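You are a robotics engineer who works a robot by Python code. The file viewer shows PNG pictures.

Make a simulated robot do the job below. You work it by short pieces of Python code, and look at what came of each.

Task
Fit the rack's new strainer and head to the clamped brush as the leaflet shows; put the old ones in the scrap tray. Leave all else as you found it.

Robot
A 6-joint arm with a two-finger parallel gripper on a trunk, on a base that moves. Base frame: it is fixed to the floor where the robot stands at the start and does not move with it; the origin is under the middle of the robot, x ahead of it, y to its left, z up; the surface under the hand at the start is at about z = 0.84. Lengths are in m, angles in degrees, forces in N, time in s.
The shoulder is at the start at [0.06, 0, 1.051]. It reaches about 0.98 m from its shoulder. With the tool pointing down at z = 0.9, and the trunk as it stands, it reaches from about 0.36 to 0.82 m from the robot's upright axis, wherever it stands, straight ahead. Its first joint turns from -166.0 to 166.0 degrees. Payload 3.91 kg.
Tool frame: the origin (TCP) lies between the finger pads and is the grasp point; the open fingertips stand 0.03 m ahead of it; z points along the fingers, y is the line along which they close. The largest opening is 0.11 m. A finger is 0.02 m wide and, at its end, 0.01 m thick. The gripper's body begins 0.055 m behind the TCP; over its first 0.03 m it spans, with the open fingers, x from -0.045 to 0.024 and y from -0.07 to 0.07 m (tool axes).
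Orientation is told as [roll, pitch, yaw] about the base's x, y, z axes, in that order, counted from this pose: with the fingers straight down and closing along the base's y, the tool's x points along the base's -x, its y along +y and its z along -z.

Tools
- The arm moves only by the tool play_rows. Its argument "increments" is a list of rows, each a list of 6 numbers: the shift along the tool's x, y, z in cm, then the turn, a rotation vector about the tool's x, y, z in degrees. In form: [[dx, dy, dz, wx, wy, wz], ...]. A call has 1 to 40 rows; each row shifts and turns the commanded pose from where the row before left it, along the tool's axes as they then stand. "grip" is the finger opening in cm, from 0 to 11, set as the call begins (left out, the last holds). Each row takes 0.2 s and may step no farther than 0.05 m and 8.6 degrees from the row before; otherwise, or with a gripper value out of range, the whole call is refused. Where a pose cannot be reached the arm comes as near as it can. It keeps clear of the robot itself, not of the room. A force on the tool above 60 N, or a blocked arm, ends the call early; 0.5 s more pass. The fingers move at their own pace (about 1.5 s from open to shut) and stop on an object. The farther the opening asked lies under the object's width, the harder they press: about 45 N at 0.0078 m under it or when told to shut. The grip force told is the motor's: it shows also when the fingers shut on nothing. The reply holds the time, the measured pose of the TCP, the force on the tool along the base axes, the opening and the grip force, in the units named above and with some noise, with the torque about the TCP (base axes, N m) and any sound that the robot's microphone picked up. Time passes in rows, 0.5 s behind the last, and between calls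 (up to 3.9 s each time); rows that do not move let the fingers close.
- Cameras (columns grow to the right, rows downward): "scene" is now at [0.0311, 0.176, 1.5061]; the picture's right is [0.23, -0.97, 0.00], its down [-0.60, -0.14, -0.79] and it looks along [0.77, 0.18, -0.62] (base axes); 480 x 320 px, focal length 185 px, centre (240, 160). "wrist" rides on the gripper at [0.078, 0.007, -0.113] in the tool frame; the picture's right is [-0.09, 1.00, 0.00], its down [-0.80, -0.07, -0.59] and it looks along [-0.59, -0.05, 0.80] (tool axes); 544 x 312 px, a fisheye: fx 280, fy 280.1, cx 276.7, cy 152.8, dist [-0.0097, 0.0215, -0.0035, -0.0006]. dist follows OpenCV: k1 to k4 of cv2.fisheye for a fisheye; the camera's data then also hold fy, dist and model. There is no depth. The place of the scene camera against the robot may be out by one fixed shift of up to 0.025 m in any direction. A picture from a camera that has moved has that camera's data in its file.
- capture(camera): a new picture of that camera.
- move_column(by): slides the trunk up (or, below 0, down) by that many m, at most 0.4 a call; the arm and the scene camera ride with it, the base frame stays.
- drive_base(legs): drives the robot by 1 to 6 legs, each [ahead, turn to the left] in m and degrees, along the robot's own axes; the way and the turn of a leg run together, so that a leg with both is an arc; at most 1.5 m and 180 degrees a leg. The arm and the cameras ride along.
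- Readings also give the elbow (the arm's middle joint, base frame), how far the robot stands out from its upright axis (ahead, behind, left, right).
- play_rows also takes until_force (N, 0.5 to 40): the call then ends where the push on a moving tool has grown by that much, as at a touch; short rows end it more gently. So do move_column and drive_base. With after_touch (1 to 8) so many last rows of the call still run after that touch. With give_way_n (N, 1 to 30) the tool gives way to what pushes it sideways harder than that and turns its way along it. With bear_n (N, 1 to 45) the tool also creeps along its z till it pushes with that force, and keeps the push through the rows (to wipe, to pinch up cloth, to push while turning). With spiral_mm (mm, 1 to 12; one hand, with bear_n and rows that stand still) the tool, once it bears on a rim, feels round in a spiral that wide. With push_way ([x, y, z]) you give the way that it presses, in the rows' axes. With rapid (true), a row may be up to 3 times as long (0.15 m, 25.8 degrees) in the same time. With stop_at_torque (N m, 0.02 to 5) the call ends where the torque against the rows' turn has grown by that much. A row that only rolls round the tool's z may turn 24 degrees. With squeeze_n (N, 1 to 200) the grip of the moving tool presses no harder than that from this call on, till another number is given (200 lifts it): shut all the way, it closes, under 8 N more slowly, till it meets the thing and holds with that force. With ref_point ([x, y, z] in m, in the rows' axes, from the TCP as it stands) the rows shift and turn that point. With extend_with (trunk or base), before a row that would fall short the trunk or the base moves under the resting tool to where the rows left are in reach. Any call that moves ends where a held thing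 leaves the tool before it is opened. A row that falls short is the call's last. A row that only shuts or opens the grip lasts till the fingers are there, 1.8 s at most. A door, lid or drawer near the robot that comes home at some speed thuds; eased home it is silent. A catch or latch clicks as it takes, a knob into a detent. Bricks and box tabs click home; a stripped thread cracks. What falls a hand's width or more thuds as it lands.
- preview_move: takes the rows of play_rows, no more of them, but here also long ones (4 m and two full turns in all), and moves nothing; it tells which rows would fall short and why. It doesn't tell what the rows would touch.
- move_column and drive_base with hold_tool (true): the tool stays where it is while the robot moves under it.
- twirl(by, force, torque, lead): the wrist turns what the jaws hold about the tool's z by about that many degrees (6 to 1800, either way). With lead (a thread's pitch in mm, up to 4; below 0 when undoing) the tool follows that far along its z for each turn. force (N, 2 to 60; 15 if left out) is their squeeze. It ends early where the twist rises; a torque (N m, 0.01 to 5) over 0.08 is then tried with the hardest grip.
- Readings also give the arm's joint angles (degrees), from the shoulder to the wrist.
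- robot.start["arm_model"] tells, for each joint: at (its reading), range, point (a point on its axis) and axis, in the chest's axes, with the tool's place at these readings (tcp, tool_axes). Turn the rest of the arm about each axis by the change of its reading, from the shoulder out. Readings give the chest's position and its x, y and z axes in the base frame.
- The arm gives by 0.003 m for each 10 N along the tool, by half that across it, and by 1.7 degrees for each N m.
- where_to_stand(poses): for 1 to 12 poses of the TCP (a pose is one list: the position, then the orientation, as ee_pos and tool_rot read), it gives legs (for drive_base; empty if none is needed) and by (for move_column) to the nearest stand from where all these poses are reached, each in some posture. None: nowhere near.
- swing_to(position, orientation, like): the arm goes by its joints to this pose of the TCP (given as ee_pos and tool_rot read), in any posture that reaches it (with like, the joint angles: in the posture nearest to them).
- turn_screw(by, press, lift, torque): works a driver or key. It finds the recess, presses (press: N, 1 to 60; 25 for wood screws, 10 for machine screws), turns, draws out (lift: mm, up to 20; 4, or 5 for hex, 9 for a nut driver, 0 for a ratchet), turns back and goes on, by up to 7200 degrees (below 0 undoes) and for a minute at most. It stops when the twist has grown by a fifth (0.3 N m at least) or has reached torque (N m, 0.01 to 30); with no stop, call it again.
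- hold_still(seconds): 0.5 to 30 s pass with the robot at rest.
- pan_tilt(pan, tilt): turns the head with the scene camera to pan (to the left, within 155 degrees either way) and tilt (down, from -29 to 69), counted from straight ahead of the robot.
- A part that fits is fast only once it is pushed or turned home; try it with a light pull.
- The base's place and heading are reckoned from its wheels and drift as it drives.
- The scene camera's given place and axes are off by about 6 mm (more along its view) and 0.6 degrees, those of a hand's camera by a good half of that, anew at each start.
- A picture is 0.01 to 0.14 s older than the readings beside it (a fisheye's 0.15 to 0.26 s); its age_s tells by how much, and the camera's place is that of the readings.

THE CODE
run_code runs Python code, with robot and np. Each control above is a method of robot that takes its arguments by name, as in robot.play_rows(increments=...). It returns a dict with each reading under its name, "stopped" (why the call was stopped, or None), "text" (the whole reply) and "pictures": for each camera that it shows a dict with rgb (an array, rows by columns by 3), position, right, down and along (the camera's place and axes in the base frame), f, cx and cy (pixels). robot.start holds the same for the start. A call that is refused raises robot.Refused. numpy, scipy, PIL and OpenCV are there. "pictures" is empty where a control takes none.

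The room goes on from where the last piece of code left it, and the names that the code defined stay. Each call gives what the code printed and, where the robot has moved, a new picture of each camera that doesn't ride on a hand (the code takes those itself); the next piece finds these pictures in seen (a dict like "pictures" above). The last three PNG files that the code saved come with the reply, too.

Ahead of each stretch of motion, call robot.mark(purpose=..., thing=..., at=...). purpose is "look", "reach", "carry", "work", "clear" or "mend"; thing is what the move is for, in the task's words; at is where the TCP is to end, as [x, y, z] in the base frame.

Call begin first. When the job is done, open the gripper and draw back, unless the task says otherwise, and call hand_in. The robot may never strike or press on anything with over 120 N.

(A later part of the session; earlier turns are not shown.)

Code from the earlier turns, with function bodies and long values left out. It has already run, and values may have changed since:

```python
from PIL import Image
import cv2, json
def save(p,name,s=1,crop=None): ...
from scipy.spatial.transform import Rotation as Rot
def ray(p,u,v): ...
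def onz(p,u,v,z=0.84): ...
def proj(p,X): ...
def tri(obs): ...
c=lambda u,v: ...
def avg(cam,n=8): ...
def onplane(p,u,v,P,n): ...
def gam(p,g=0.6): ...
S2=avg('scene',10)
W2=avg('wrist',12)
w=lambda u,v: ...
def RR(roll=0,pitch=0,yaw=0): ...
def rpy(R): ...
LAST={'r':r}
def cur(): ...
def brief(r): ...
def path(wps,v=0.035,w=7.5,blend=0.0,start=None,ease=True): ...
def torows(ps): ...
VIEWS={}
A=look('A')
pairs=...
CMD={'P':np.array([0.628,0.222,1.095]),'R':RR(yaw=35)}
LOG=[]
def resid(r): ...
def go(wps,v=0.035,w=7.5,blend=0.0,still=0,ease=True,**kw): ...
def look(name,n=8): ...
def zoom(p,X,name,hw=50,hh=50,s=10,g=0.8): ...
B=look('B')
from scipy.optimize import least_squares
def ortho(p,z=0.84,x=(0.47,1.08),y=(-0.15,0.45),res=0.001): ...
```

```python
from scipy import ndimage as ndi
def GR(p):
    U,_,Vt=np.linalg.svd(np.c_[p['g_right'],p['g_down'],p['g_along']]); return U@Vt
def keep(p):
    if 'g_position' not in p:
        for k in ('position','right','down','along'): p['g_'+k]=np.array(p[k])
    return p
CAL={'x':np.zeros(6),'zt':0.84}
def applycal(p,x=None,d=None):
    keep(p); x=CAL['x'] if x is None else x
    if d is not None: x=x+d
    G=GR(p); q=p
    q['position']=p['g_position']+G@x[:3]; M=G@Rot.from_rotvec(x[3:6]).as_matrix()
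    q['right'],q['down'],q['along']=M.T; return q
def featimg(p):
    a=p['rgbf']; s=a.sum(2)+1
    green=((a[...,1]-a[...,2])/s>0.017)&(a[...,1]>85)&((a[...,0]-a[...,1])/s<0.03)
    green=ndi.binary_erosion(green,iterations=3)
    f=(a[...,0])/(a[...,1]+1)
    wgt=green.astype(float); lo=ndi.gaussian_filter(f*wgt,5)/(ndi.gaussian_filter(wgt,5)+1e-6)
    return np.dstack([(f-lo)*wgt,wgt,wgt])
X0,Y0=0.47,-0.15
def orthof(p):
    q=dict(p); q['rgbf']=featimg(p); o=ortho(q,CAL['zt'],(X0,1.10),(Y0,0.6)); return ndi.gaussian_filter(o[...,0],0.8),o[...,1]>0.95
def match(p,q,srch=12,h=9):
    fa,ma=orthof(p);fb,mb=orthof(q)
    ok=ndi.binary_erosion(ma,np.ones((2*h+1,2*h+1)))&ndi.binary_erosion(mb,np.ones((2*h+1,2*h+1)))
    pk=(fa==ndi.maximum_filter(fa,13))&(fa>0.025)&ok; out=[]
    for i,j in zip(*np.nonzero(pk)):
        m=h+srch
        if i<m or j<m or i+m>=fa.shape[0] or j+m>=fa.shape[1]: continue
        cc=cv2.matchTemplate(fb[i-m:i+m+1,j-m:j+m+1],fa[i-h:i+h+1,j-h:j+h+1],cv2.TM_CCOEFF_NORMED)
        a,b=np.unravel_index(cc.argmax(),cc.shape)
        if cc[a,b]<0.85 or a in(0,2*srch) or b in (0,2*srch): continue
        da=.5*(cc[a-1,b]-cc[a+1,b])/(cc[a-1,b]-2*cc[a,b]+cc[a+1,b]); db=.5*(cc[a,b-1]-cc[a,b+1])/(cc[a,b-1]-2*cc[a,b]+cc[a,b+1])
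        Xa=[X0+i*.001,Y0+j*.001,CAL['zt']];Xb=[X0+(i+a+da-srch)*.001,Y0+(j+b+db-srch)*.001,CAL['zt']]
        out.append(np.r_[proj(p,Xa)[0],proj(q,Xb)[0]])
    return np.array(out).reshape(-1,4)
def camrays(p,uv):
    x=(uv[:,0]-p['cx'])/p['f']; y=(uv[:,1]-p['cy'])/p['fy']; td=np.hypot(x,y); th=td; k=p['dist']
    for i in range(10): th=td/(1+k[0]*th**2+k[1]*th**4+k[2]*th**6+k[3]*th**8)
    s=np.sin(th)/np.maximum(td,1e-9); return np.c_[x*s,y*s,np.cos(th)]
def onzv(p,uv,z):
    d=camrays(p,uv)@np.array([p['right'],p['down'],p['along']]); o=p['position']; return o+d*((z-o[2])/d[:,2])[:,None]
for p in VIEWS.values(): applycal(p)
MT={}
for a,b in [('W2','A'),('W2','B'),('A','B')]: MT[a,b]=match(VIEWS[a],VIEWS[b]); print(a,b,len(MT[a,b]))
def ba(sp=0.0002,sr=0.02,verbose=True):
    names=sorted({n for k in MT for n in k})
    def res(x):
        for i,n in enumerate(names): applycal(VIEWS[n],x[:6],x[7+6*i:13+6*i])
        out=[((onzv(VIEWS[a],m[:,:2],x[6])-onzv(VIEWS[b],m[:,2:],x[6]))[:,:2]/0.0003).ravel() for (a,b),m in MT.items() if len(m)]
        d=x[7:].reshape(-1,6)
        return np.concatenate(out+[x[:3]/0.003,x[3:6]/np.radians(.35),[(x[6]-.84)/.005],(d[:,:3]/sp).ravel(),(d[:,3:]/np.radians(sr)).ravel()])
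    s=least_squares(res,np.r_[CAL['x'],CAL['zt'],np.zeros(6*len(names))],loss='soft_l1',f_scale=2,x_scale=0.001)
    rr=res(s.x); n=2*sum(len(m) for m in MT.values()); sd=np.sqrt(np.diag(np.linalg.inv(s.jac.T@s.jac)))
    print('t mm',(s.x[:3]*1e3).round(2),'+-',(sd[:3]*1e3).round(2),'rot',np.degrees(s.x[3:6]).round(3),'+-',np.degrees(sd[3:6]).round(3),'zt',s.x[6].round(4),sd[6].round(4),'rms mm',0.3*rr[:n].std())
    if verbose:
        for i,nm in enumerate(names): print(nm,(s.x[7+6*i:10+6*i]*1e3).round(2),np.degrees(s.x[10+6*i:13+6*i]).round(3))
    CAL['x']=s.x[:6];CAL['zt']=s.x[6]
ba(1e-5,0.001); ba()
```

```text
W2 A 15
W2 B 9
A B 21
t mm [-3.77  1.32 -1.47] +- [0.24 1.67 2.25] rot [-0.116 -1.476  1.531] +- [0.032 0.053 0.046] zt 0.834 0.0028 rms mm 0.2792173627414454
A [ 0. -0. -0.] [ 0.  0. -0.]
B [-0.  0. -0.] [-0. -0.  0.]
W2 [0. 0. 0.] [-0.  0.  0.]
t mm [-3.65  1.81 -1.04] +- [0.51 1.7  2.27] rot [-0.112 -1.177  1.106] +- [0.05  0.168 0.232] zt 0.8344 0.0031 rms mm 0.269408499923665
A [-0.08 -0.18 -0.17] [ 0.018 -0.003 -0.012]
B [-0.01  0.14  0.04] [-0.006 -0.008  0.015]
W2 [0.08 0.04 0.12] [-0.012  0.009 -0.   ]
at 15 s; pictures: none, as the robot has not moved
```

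```python
ba(0.0006,0.08)
# fingertips in B: near inner corners, far inner corner
cz=lambda u,v:(190+u/9,85+v/9)
Gt=np.mean([p['R'].T@(p['g_position']-p['tcp']) for p in VIEWS.values()],0); GRt=Rot.from_matrix([p['R'].T@GR(p) for p in VIEWS.values()]).mean().as_matrix()
print(Gt,GRt)
def toolcam(x,t=np.array([0.078,0.007,-0.113])):
    q={k:B[k] for k in ('f','fy','cx','cy','dist','model')}; q['position']=t+GRt@x[:3]; q['right'],q['down'],q['along']=(GRt@Rot.from_rotvec(x[3:6]).as_matrix()).T; return q
for x in (np.zeros(6),CAL['x']):
    q=toolcam(x)
    print([onz(q,*cz(*uv),0.03) for uv in [(415,157),(1183,97),(462,420)]])
    print([onz(q,*w(*uv),0.03) for uv in [(456,271),(944,234),(474,335),(938,300)]])
save(gam(W2,0.7),'w1.png',6,(150,85,410,195))
```

```text
t mm [-2.8   2.69  0.54] +- [1.   1.84 2.36] rot [-0.059 -0.518  0.128] +- [0.096 0.225 0.287] zt 0.8372 0.0037 rms mm 0.2606844133220181
A [-0.62 -0.53 -0.59] [ 0.049 -0.019 -0.023]
B [0.11 0.63 0.15] [ 0.004 -0.027  0.042]
W2 [0.36 0.03 0.42] [-0.058  0.024 -0.012]
[ 0.0783  0.0077 -0.1131] [[-0.0874 -0.8016 -0.5914]
 [ 0.9962 -0.0706 -0.0515]
 [-0.0005 -0.5936  0.8047]]
[array([ 0.0104, -0.0221,  0.03  ]), array([0.0104, 0.0264, 0.03  ]), array([-0.0094, -0.0221,  0.03  ])]
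[array([ 0.0104, -0.055 ,  0.03  ]), array([0.0102, 0.0598, 0.03  ]), array([-0.0078, -0.0551,  0.03  ]), array([-0.0076,  0.06  ,  0.03  ])]
[array([ 0.0077, -0.0267,  0.03  ]), array([0.0075, 0.0222, 0.03  ]), array([-0.0123, -0.0269,  0.03  ])]
[array([ 0.0078, -0.0601,  0.03  ]), array([0.0071, 0.0557, 0.03  ]), array([-0.0106, -0.0603,  0.03  ]), array([-0.0108,  0.0558,  0.03  ])]
at 15 s; pictures: w1.png
```

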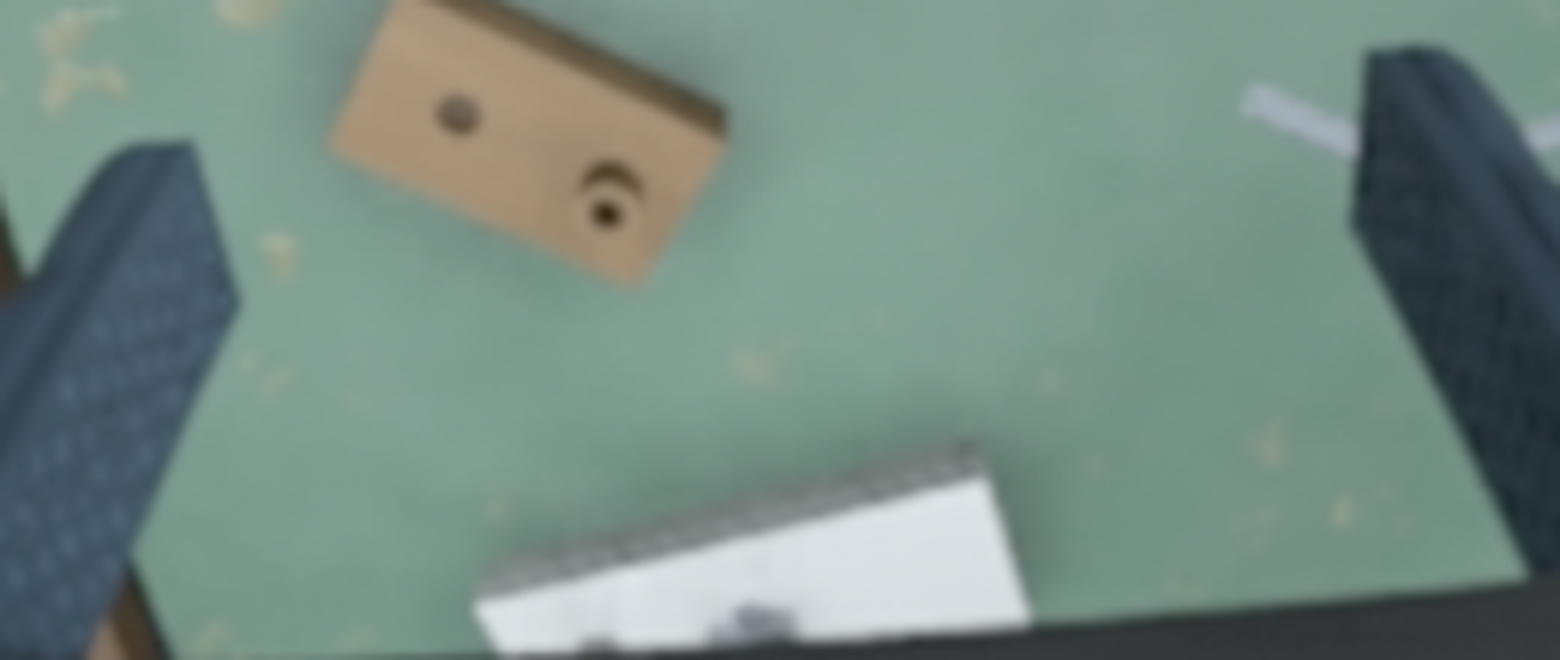

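```python
TN=np.array([0.078,0.0073,-0.113]); RN=GRt.copy()
c6=lambda u,v:(150+u/6,85+v/6)
FING=[(cz(415,157),1,-1,.0453),(cz(1183,97),1,1,.0453),(c6(193,141),1,-1,.1101),(c6(1367,49),1,1,.1101),(c6(241,301),-1,-1,.1101),(c6(1351,222),-1,1,.1101)]
def toolcam(x=None):
    x=CAL['x'] if x is None else x
    q={k:B[k] for k in ('f','fy','cx','cy','dist','model')}; q['position']=TN+x[:3]; q['right'],q['down'],q['along']=(Rot.from_rotvec(x[3:6]).as_matrix()@RN).T; return q
def prior(p):
    keep(p)
    Rg=GR(p)@RN.T; Pg=p['g_position']-Rg@TN; p['gP'],p['gR']=Pg,Rg
    p['tP0']=(Pg+p['tcp'])/2; p['tR0']=Rot.from_matrix([Rg,p['R']]).mean().as_matrix()
def applycal(p,x=None,d=None):
    if 'tP0' not in p: prior(p)
    if d is None: d=p.get('d',np.zeros(6))
    p['d']=d; q=toolcam(x); p['tP']=p['tP0']+d[:3]; p['tR']=Rot.from_rotvec(d[3:]).as_matrix()@p['tR0']
    p['position']=p['tP']+p['tR']@q['position']
    for k in ('right','down','along'): p[k]=p['tR']@q[k]
    return p
CAL={'x':np.zeros(6),'zt':0.84,'f':np.array([0.009,0.001,0.03])}
def ba(sp=0.0005,sr=0.07,verbose=True):
    names=[n for n in VIEWS if any(n in k for k in MT)]
    def res(x):
        for i,n in enumerate(names): applycal(VIEWS[n],x[:6],x[10+6*i:16+6*i])
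        out=[((onzv(VIEWS[a],m[:,:2],x[6])-onzv(VIEWS[b],m[:,2:],x[6]))[:,:2]/0.0003).ravel() for (a,b),m in MT.items() if len(m)]
        d=x[10:].reshape(-1,6); q=toolcam(x[:6])
        fr=(proj(q,[[sx*x[7],sy*(g/2+x[8]),x[9]] for uv,sx,sy,g in FING])-np.array([f[0] for f in FING])).ravel()/0.4
        return np.concatenate(out+[fr,[(x[7]-.0095)/.001,x[8]/.001,(x[9]-.03)/.0007],x[:3]/0.0025,x[3:6]/np.radians(.3),[(x[6]-.84)/.004],(d[:,:3]/sp).ravel(),(d[:,3:]/np.radians(sr)).ravel()])
    s=least_squares(res,np.r_[CAL['x'],CAL['zt'],CAL['f'],np.concatenate([VIEWS[n].get('d',np.zeros(6)) for n in names])],loss='soft_l1',f_scale=2,x_scale=0.001)
    rr=res(s.x); n=2*sum(len(m) for m in MT.values()); sd=np.sqrt(np.diag(np.linalg.inv(s.jac.T@s.jac)))
    print('t mm',(s.x[:3]*1e3).round(2),'+-',(sd[:3]*1e3).round(2),'rot',np.degrees(s.x[3:6]).round(3),'+-',np.degrees(sd[3:6]).round(3),'zt',s.x[6].round(4),sd[6].round(4),'fing',s.x[7:10],'rms mm',round(0.3*rr[:n].std(),3))
    CAL['x']=s.x[:6];CAL['zt']=s.x[6];CAL['f']=s.x[7:10]
    for nm in (names if verbose is True else names[-verbose:]):
        p=VIEWS[nm]; ang=lambda R:np.degrees(Rot.from_matrix(R@p['tR'].T).as_rotvec()).round(2)
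        print(nm,p['tP'],'| tcp',((p['tcp']-p['tP'])*1e3).round(1),ang(p['R']),'cam',((p['gP']-p['tP'])*1e3).round(1),ang(p['gR']),'cmd',((p['cP']-p['tP'])*1e3).round(1),ang(p['cR']))
ba()
zW=lambda u,v:(330+u/9,v/9)
ua,va=proj({**A,'position':A['g_position'],'right':A['g_right'],'down':A['g_down'],'along':A['g_along']},[0.656,0.259,0.98])[0]
zA=lambda u,v:(int(ua-70)+u/7,max(0,int(va-80))+v/7)
zB=lambda u,v:(219+u/8,24+v/8)
print('tip',tri([(W2,*zW(1208,785)),(A,*zA(604,874)),(B,*zB(398,906))]))
print('clamp top corner1',tri([(W2,*zW(515,312)),(A,*zA(452,248)),(B,*zB(512,108))]))
print('clamp top corner2',tri([(W2,*zW(495,620)),(A,*zA(280,445)),(B,*zB(132,143))]))
print('plate p2',tri([(W2,*zW(707,105)),(A,*zA(727,233)),(B,*zB(690,349))]))
print('ferrule top L',tri([(W2,*zW(1082,640)),(A,*zA(612,720))]))
print('screws',tri([(W2,*zW(152,298)),(A,*zA(235,75))]),tri([(W2,*zW(752,312)),(A,*zA(655,385))]))
```

```text
t mm [-2.73 -1.34  3.11] +- [0.46 0.33 0.95] rot [0.443 0.024 0.189] +- [0.085 0.084 0.119] zt 0.8356 0.0023 fing [0.0094 0.0011 0.0297] rms mm 0.264
W2 [0.6279 0.1105 1.1229] | tcp [ 0.1 -0.2  1.7] [ 0.05 -0.01 -0.07] cam [-0.1 -0.1  0.2] [-0.    0.08 -0.05] cmd [ 0.1 -0.2  1.7] [ 0.05 -0.01 -0.07]
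A [0.6276 0.222  1.0939] | tcp [ 0.2 -0.1 -0.6] [-0.    0.03  0.02] cam [0.1 1.5 0.1] [ 0.05 -0.03 -0.02] cmd [ 0.4 -0.   1.1] [ 0.03 -0.19  0.02]
B [0.6532 0.2585 1.0581] | tcp [-0.1  0.3 -1.2] [ 0.02 -0.05  0.06] cam [-0.2 -1.3 -0. ] [0.03 0.01 0.07] cmd [ 0.8 -1.5  1.9] [ 0.32 -0.09  0.06]
tip (array([0.662 , 0.269 , 1.0338]), [np.float64(0.0004522102171456247), np.float64(0.0005738394081303758), np.float64(0.00013622939187653445)])
clamp top corner1 (array([0.6471, 0.2451, 0.8948]), [np.float64(0.000633204777820479), np.float64(0.00042871583952058925), np.float64(0.000353667603699355)])
clamp top corner2 (array([0.6934, 0.2385, 0.8944]), [np.float64(0.00046642554960612664), np.float64(0.00038992103875153545), np.float64(0.00019120475171275513)])
plate p2 (array([0.6303, 0.2989, 0.8443]), [np.float64(0.00041807859328154325), np.float64(0.0005743455023063087), np.float64(0.00023217365626203524)])
ferrule top L (array([0.6582, 0.2706, 1.0055]), [np.float64(0.00014984780541964232), np.float64(0.00014984780541931137)])
screws (array([0.653 , 0.2037, 0.837 ]), [np.float64(0.00012170147668038628), np.float64(0.00012170147668039984)]) (array([0.6654, 0.3052, 0.8436]), [np.float64(0.00028856029379732614), np.float64(0.0002885602937974359)])
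at 15 s; pictures: none, as the robot has not moved
```

```python
def vrect(p,c,ang=None,z=(0.88,1.045),hw=0.028,res=0.00016,g=0.6,off=0.0):
    c=np.array(c[:2])
    if ang is None: d=c-p['position'][:2]; ang=np.degrees(np.arctan2(d[1],d[0]))
    a=np.radians(ang); n=np.array([np.cos(a),np.sin(a)]); e=np.array([n[1],-n[0]])
    ss=np.arange(-hw,hw,res); zs=np.arange(z[1],z[0],-res); S,Z=np.meshgrid(ss,zs)
    XY=c-off*n+S.reshape(-1,1)*e
    uv=proj(p,np.c_[XY,Z.ravel()]).reshape(*S.shape,2).astype(np.float32)-0.5
    im=cv2.remap(p['rgbf'].astype(np.float32),uv[...,0],uv[...,1],cv2.INTER_LANCZOS4)
    im=np.ascontiguousarray((255*(np.clip(im,0,255)/255)**g).astype(np.uint8))
    for zz in np.arange(np.ceil(z[0]*100)/100,z[1],0.01):
        y=int((z[1]-zz)/res); cv2.line(im,(0,y),(50,y),(255,255,0),1); cv2.line(im,(im.shape[1]-30,y),(im.shape[1],y),(255,255,0),1); cv2.putText(im,'%.2f'%zz,(0,y-3),0,0.45,(255,255,0),1)
    for s in (-.02,-.01,0,.01,.02):
        x=int((s+hw)/res)
        if 0<=x<im.shape[1]: im[::12,x]=(255,0,0)
    return im
AX=np.array([0.6595,0.2555])
# scene camera offset from known points
obs=[((0.662,0.269,1.0338),(250+483/14,85+257/14)),((0.6303,0.2989,0.8443),(250+237/14,85+832/14)),((0.6471,0.2451,0.8948),(250+462/14,85+680/14))]
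def sres(d):
    q=dict(S2);q['position']=S2['position']+d; return np.r_[(proj(q,[o[0] for o in obs])-[o[1] for o in obs]).ravel(),d/0.01]
ds=least_squares(sres,np.zeros(3)).x; print(ds,sres(ds)); S2c=dict(S2); S2c['position']=S2['position']+ds
Image.fromarray(np.hstack([vrect(W2,AX,-7.5),vrect(A,AX,-7.5),vrect(S2c,AX,-7.5),vrect(W2,AX),vrect(B,AX)])).save('o.png')
```

```text
[-0.0088 -0.0048 -0.0054] [-0.0306 -0.0562  0.0305 -0.1027  0.1596  0.5605 -0.879  -0.476  -0.5377]
at 15 s; pictures: o.png
```

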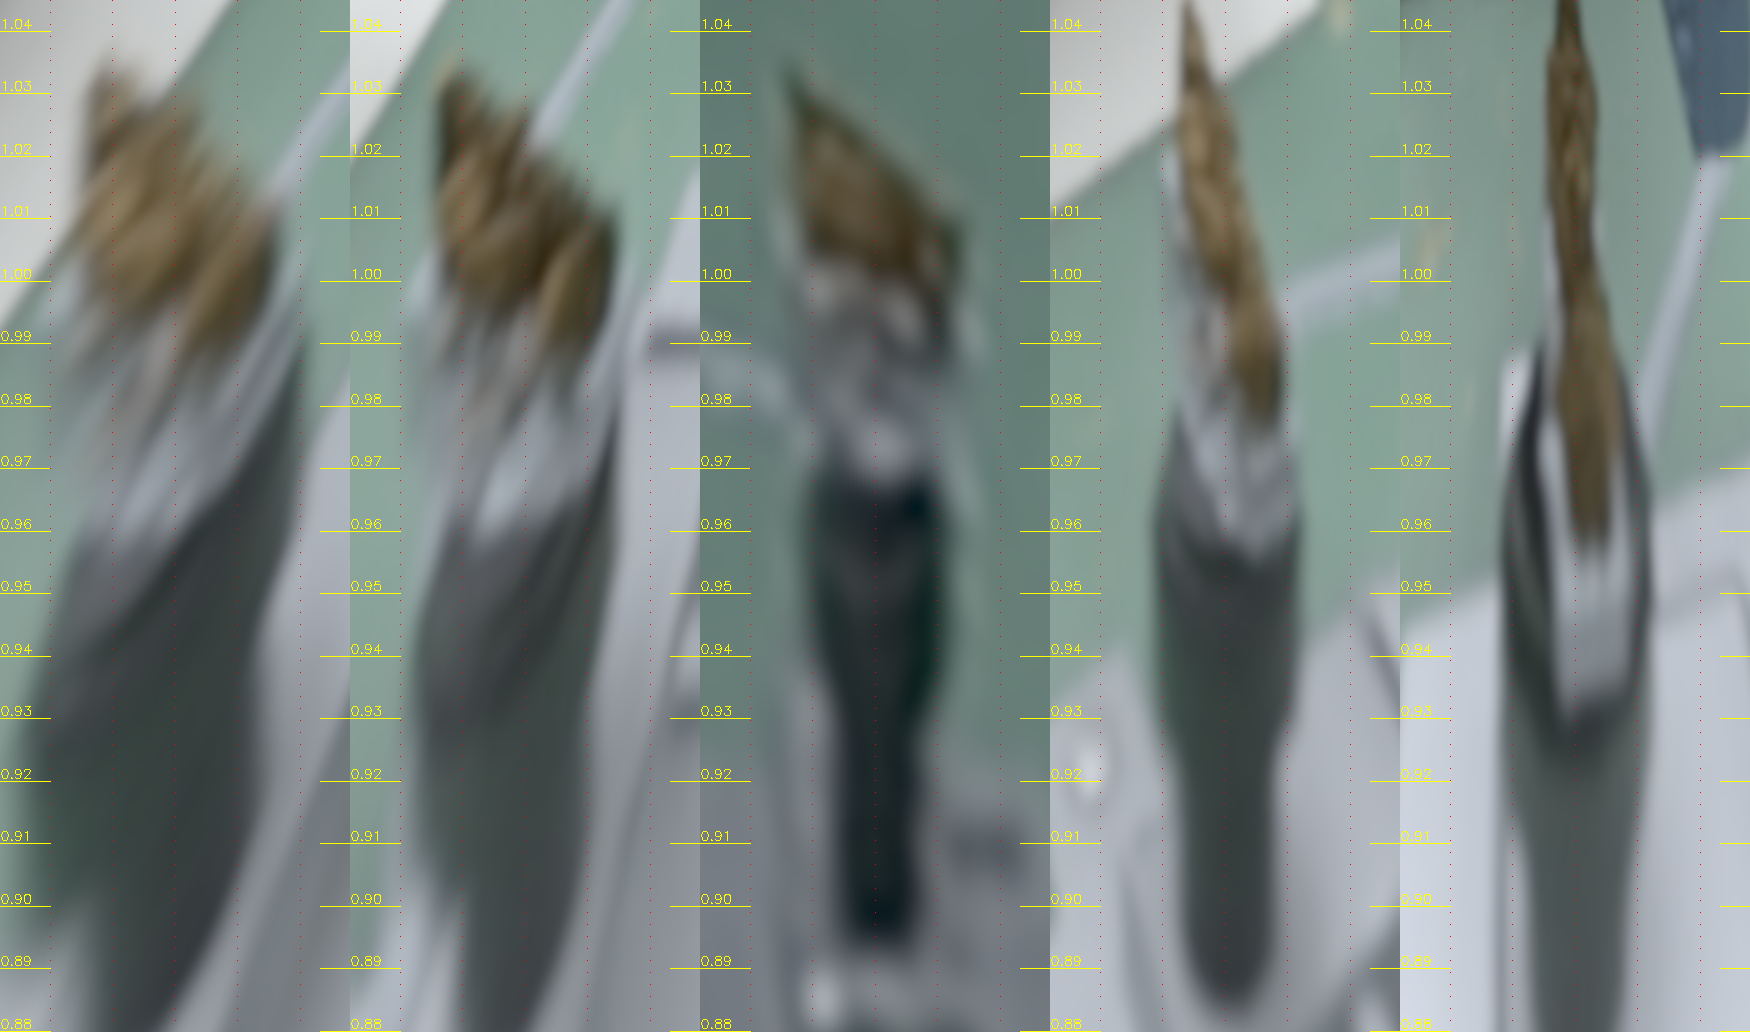

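```python
AX=np.array([0.660,0.2553])
def sync(p): CMD['P'],CMD['R']=p['tP'].copy(),p['tR'].copy()
def look(name,n=8,refs=None,fit=True):
    p=avg('wrist',n); p['tcp'],p['R']=cur(); p['cP'],p['cR']=CMD['P'].copy(),CMD['R'].copy(); p['gw']=LAST['r']['gripper_width']; applycal(p)
    old=list(VIEWS); VIEWS[name]=p
    if fit:
        refs=refs or sorted(old,key=lambda k:np.linalg.norm(VIEWS[k]['position']+0.3*VIEWS[k]['along']-p['position']-0.3*p['along']))[:3]+['A']
        for k in set(refs)-{name}: MT[k,name]=match(VIEWS[k],p,srch=5)
        print({k:len(MT[k,name]) for k in set(refs)-{name}}); ba(verbose=1)
    return p
sync(B)
r=go([([*AX,1.018],RR(yaw=82.3))],v=0.015,grip=2.6)
C=look('C'); save(C,'w0.png',2.5); zoom(C,[*AX,0.99],'w1.png',55,65,8,0.6)
S3=avg('scene',6); save(gam(S3,0.7),'s1.png',12,(250,65,355,155))
```

```text
t: 16.7 | ee_pos: [0.6597, 0.2555, 1.0178] | tool_rot: [0.1, -0.3, 82.5] | wrist_force: [0.2, -0.3, -0.8] | torque: [-0.01, 0.01, 0.0] | gripper_width: 0.0261 | grip_force: 0.0 | joint angles: [-14.5, 7.8, 0.0, 124.1, 0.3, 48.1, -75.7] | joints allow a turn about the tool's z of: [240.0, -90.0] | stopped: None
   meas-cmd mm [-0.3  0.2 -0.2] deg [0.31 0.06 0.2 ]
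{'W2': 7, 'B': 47, 'A': 22}
t mm [-2.76 -1.21  2.98] +- [0.43 0.3  0.93] rot [0.467 0.071 0.215] +- [0.075 0.074 0.117] zt 0.8382 0.0017 fing [0.0094 0.0011 0.0297] rms mm 0.242
C [0.6599 0.255  1.0181] | tcp [-0.2  0.5 -0.3] [0.08 0.04 0.04] cam [-0.3  0.4  1.1] [0.08 0.05 0.01] cmd [ 0.1  0.3 -0.1] [-0.23 -0.02 -0.16]
w1.png origin 224 50 scale 8
at 17 s; pictures: scene, w0.png, w1.png, s1.png
```

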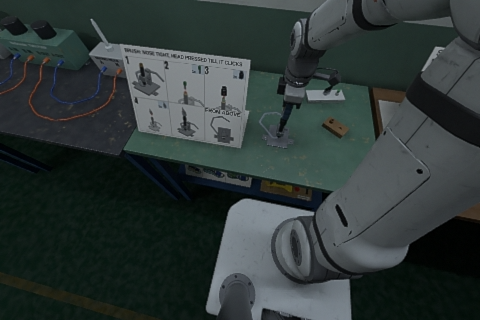

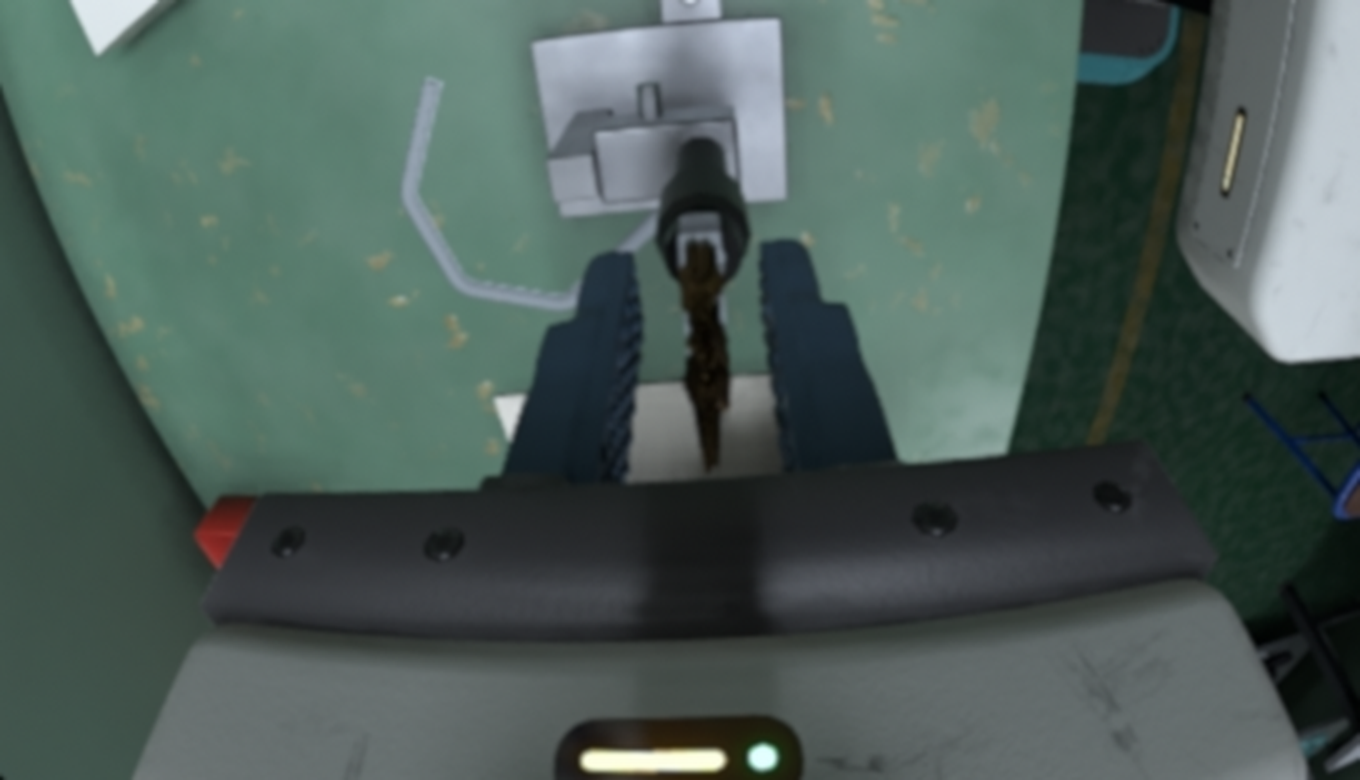

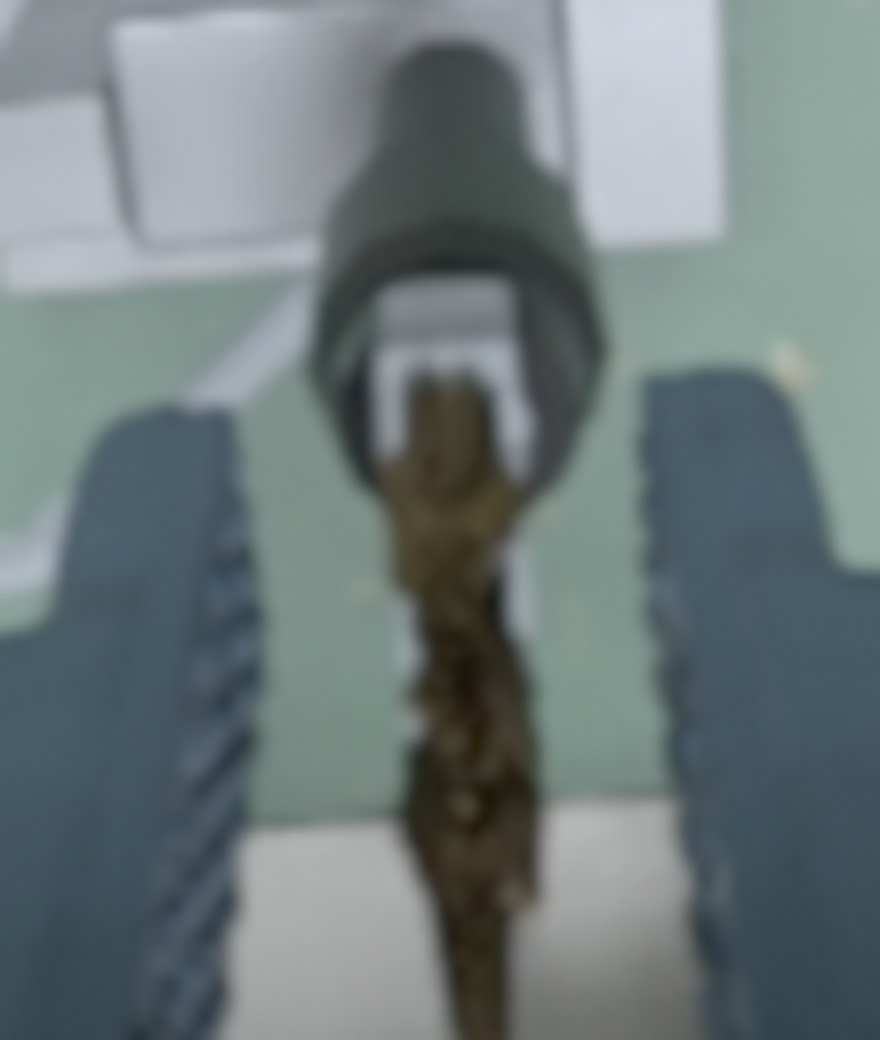

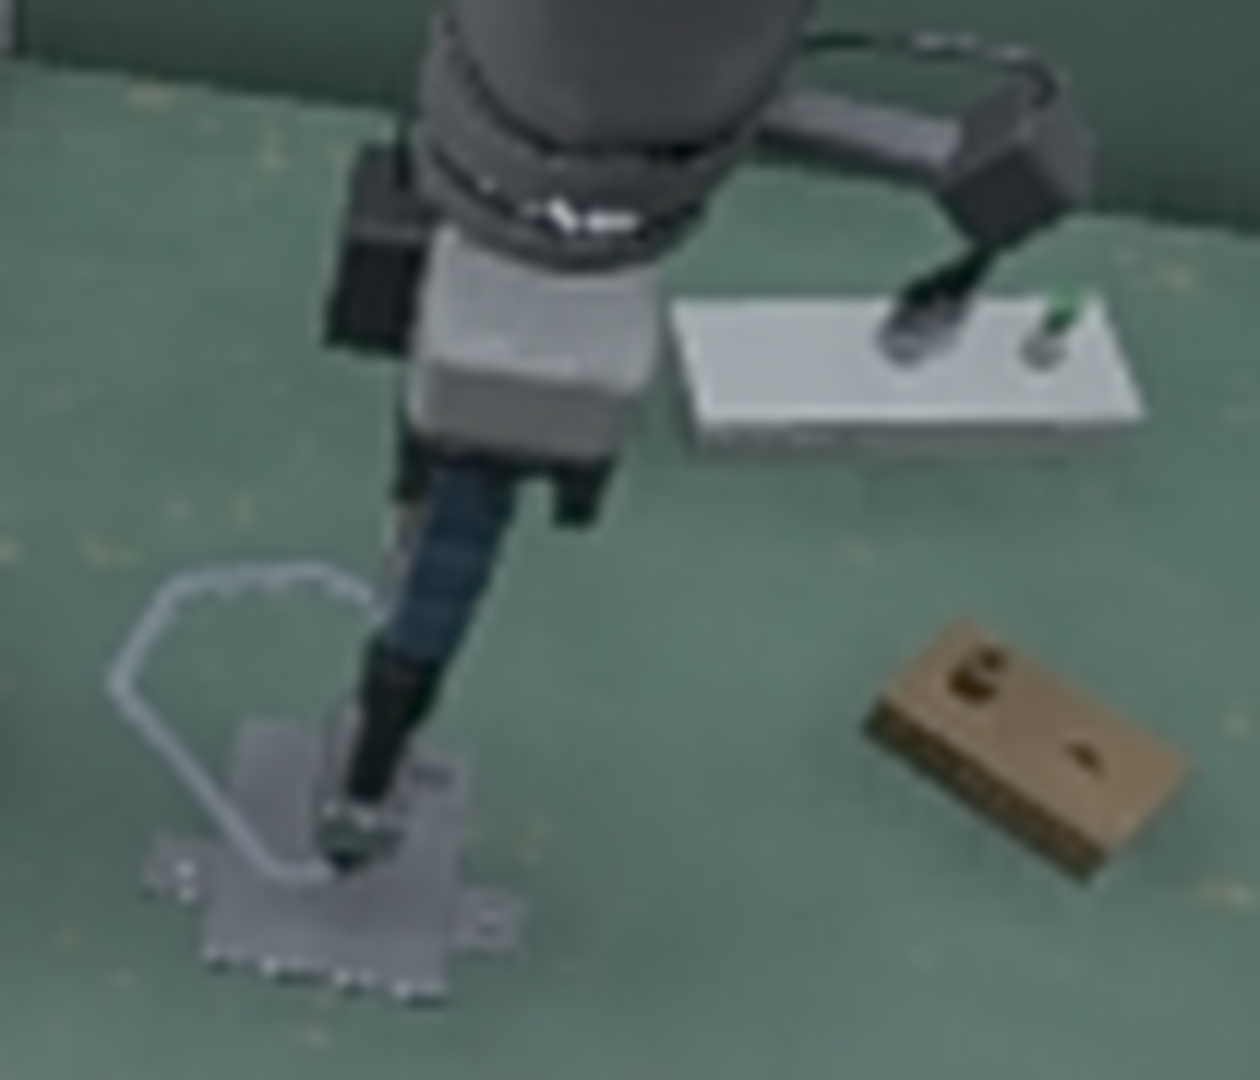

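```python
zC=lambda u,v:(224+u/8,50+v/8)
print('tip',tri([(W2,*zW(1208,785)),(A,*zA(604,874)),(B,*zB(398,906)),(C,*w(711,469))]))
print('ferr top',tri([(B,*zB(390,337)),(C,*zC(445,341))]))
print('ferr bot',tri([(B,*zB(392,295)),(C,*zC(446,276))]))
print('ferrule top L',tri([(W2,*zW(1082,640)),(A,*zA(612,720))]))
for z in (0.98,0.985,0.99,0.995,1.0,1.005): print(z,onz(C,*zC(445,341),z),onz(C,*zC(446,276),z))
# tray + leaflet
for n,(u,v,z) in dict(tr1=(1268,402,.838),tr2=(1285,424,.875),tr3=(1247,508,.875),tr4=(1150,412,.838)).items(): print(n,onz(W2,*w(u,v),z))
for n,(u,v,z) in dict(a=(238,461,.838),b=(338,461,.838),c=(212,494,.875),d=(356,488,.875)).items(): print(n,onz(B,*w(u,v),z))
print('leaf back',onz(C,*w(494,398),.84),'front',onz(A,*w(978,218),.84))
fr=onz(A,*w(978,218),.84); bk=onz(C,*w(494,398),.84); e=np.cross(bk-fr,[0,0,1]); e/=np.linalg.norm(e)
LC=onplane(S2c,753/3,180/3,fr,e); print('leaf top corner',LC)
save(gam(W2,0.7),'w1.png',12,(450,145,530,220)); save(gam(B,0.7),'w2.png',12,(75,170,155,225))
```

```text
tip (array([0.6612, 0.2682, 1.0353]), [np.float64(0.000606823025776025), np.float64(0.00042246492791650443), np.float64(0.00033042828999805206), np.float64(0.0005052455681468419)])
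ferr top (array([0.6571, 0.2414, 0.9904]), [np.float64(1.0406217142811886e-05), np.float64(1.0406217142689094e-05)])
ferr bot (array([0.6569, 0.2405, 0.9815]), [np.float64(0.0001315003936300147), np.float64(0.00013150039363003175)])
ferrule top L (array([0.6578, 0.2703, 1.0066]), [np.float64(0.00018027242148748663), np.float64(0.00018027242148740274)])
0.98 [0.6581 0.246  0.98  ] [0.6569 0.241  0.98  ]
0.985 [0.6576 0.2438 0.985 ] [0.6564 0.239  0.985 ]
0.99 [0.6571 0.2416 0.99  ] [0.656 0.237 0.99 ]
0.995 [0.6566 0.2394 0.995 ] [0.6556 0.2349 0.995 ]
1.0 [0.6562 0.2372 1.    ] [0.6551 0.2329 1.    ]
1.005 [0.6557 0.235  1.005 ] [0.6547 0.2309 1.005 ]
tr1 [0.9755 0.5804 0.838 ]
tr2 [0.9697 0.5725 0.875 ]
tr3 [1.0786 0.5667 0.875 ]
tr4 [0.9519 0.4334 0.838 ]
a [1.0487 0.4176 0.838 ]
b [0.954  0.4332 0.838 ]
c [1.0531 0.4166 0.875 ]
d [0.9185 0.4296 0.875 ]
leaf back [0.7992 0.3763 0.84  ] front [0.608  0.4008 0.84  ]
leaf top corner [0.7546 0.382  1.1093]
at 17 s; pictures: w1.png, w2.png
```

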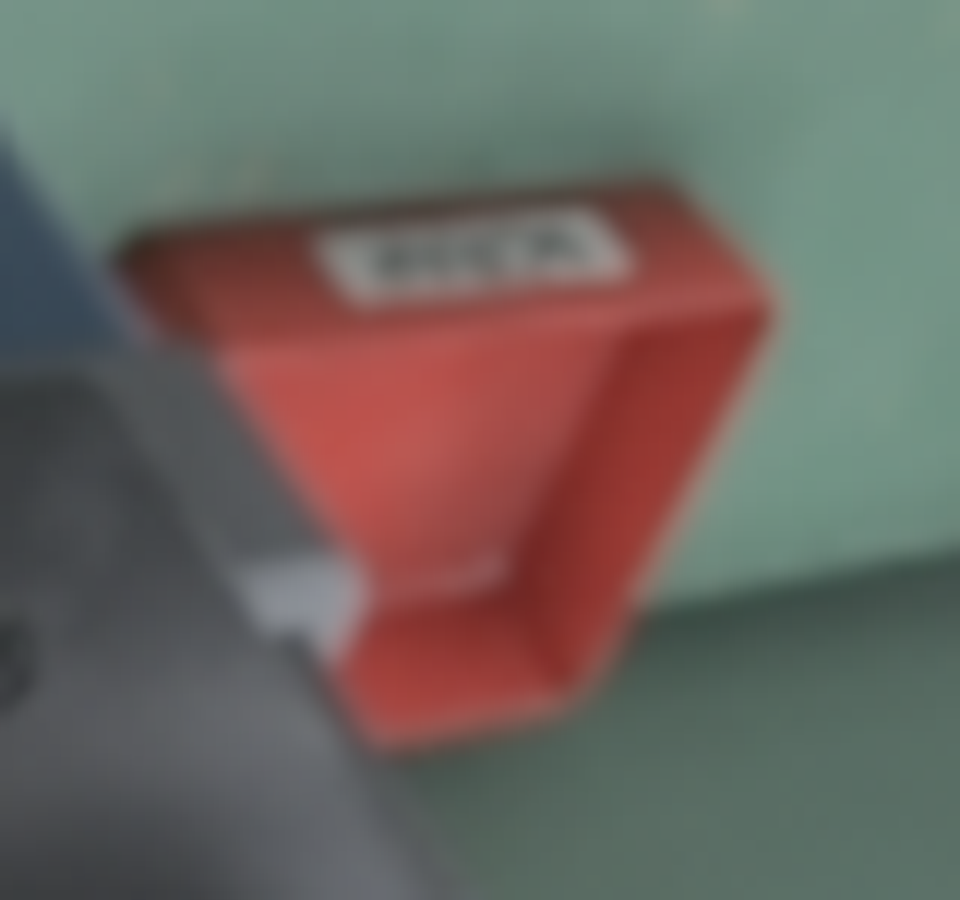

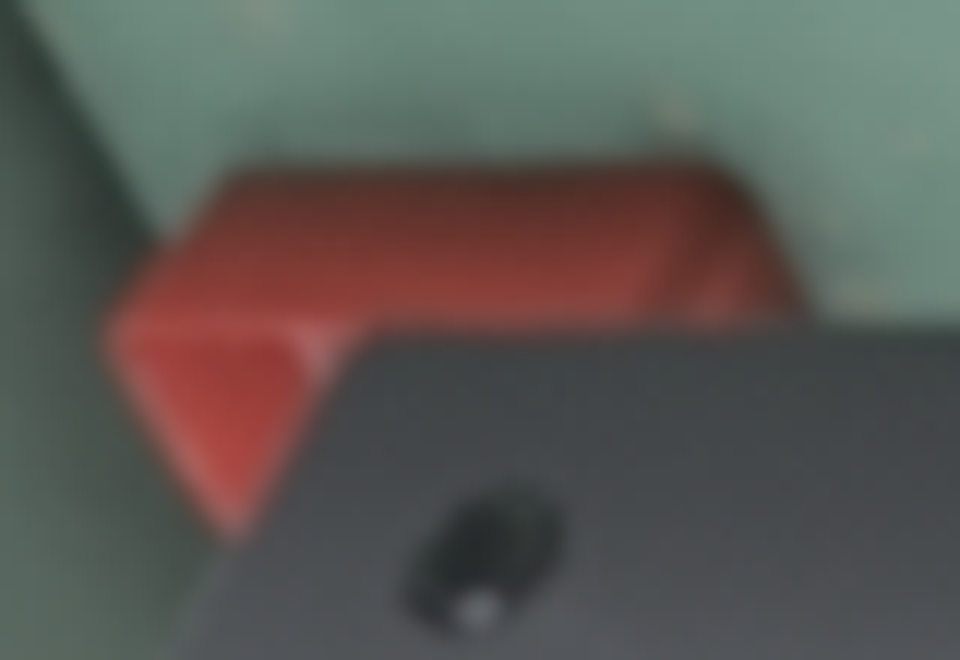

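```python
AX=np.array([0.6592,0.2548]); YB=81.8
sync(C)
r=go([([*AX,1.014],RR(yaw=YB))],v=0.01)
def grip(g,n=1,**kw):
    r=brief(robot.play_rows(increments=[[0]*6]*n,grip=g,**kw)); resid(r); return r
r=grip(0)
D=look('D'); zoom(D,[*AX,0.99],'w1.png',55,65,8,0.6)
```

```text
t: 17.3 | ee_pos: [0.6608, 0.2545, 1.0137] | tool_rot: [0.1, -0.1, 82.0] | wrist_force: [0.4, -0.1, -0.2] | torque: [0.01, -0.01, 0.02] | gripper_width: 0.0261 | grip_force: 0.1 | joint angles: [-14.5, 8.3, 0.0, 124.3, 0.3, 47.5, -75.2] | joints allow a turn about the tool's z of: [240.0, -90.0] | stopped: None
   meas-cmd mm [ 1.6 -0.3 -0.3] deg [0.11 0.08 0.2 ]
t: 18.1 | ee_pos: [0.6603, 0.2546, 1.0136] | tool_rot: [0.2, -0.1, 82.0] | wrist_force: [-2.3, 0.6, 0.0] | mean force: [-1.13, -0.22, 0.47] | torque: [0.03, 0.06, 0.0] | gripper_width: 0.0078 | grip_force: 44.7 | joint angles: [-14.5, 8.3, 0.0, 124.3, 0.3, 47.5, -75.2] | joints allow a turn about the tool's z of: [240.0, -90.0] | heard: pop | stopped: None
   meas-cmd mm [ 1.1 -0.2 -0.4] deg [0.13 0.18 0.2 ]
{'B': 49, 'C': 52, 'A': 23}
t mm [-2.92 -1.03  3.31] +- [0.41 0.29 0.92] rot [0.516 0.064 0.259] +- [0.071 0.069 0.117] zt 0.8389 0.0016 fing [0.0094 0.001  0.0297] rms mm 0.213
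D [0.6594 0.2549 1.0129] | tcp [ 0.9 -0.3  0.7] [-0.07  0.08  0.05] cam [ 1.7 -0.6  0.6] [-0.01  0.02 -0.04] cmd [-0.2 -0.1  1.1] [-0.19 -0.11 -0.15]
w1.png origin 225 54 scale 8
at 18 s; pictures: scene, w1.png
```

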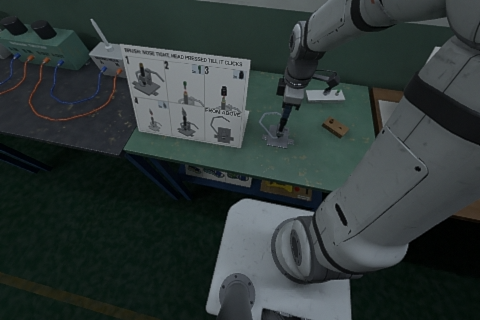

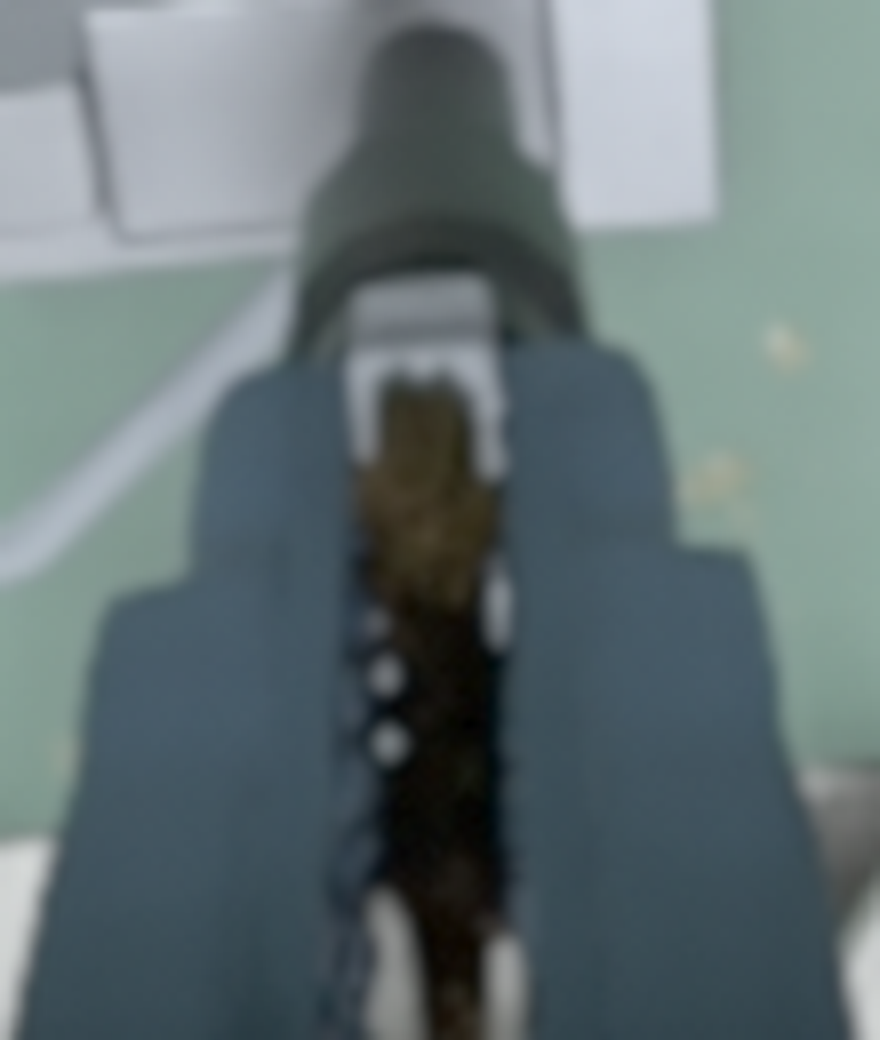

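```python
robot.mark(purpose='work',thing='the old head',at=[*AX,1.05])
r=go([([*AX,1.022],None)],v=0.003,until_force=35,ease=False)
if not r['stopped'] and abs(r['wrist_force'][2])<30: r=go([([*AX,1.052],None)],v=0.006,until_force=30,ease=False)
E=look('E'); save(E,'w0.png',2.5); zoom(E,[*AX,0.99],'w1.png',50,55,9,0.55)
S3=avg('scene',6); save(gam(S3,0.7),'s1.png',16,(255,85,315,155))
```

```text
t: 19.2 | ee_pos: [0.6606, 0.254, 1.0222] | tool_rot: [0.1, -0.1, 82.0] | wrist_force: [-0.7, 0.4, -0.3] | torque: [-0.03, -0.01, -0.01] | gripper_width: 0.0079 | grip_force: 43.9 | joint angles: [-14.4, 7.5, 0.0, 123.8, 0.3, 48.8, -75.2] | joints allow a turn about the tool's z of: [240.0, -90.0] | stopped: None
   meas-cmd mm [ 1.4 -0.8  0.2] deg [0.11 0.08 0.2 ]
t: 20.8 | ee_pos: [0.6605, 0.2542, 1.0518] | tool_rot: [0.0, -0.1, 82.0] | wrist_force: [-0.2, 0.4, -0.2] | torque: [0.01, -0.01, -0.03] | gripper_width: 0.0078 | grip_force: 45.0 | joint angles: [-14.4, 5.0, 0.0, 121.4, 0.3, 53.6, -75.2] | joints allow a turn about the tool's z of: [240.0, -90.0] | stopped: None
   meas-cmd mm [ 1.3 -0.6 -0.2] deg [ 0.1  -0.01  0.2 ]
{'B': 31, 'D': 34, 'C': 32, 'A': 23}
t mm [-2.82 -1.04  3.4 ] +- [0.4  0.29 0.91] rot [0.51  0.018 0.26 ] +- [0.068 0.065 0.117] zt 0.8394 0.0015 fing [0.0094 0.001  0.0298] rms mm 0.202
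E [0.6606 0.2543 1.0491] | tcp [-0.1 -0.1  2.7] [-0.1  -0.07  0.05] cam [ 0.6 -0.   3.1] [ 0.09 -0.17 -0.03] cmd [-1.4  0.5  2.9] [-0.2  -0.05 -0.15]
w1.png origin 231 37 scale 9
at 21 s; pictures: scene, w0.png, w1.png, s1.png
```

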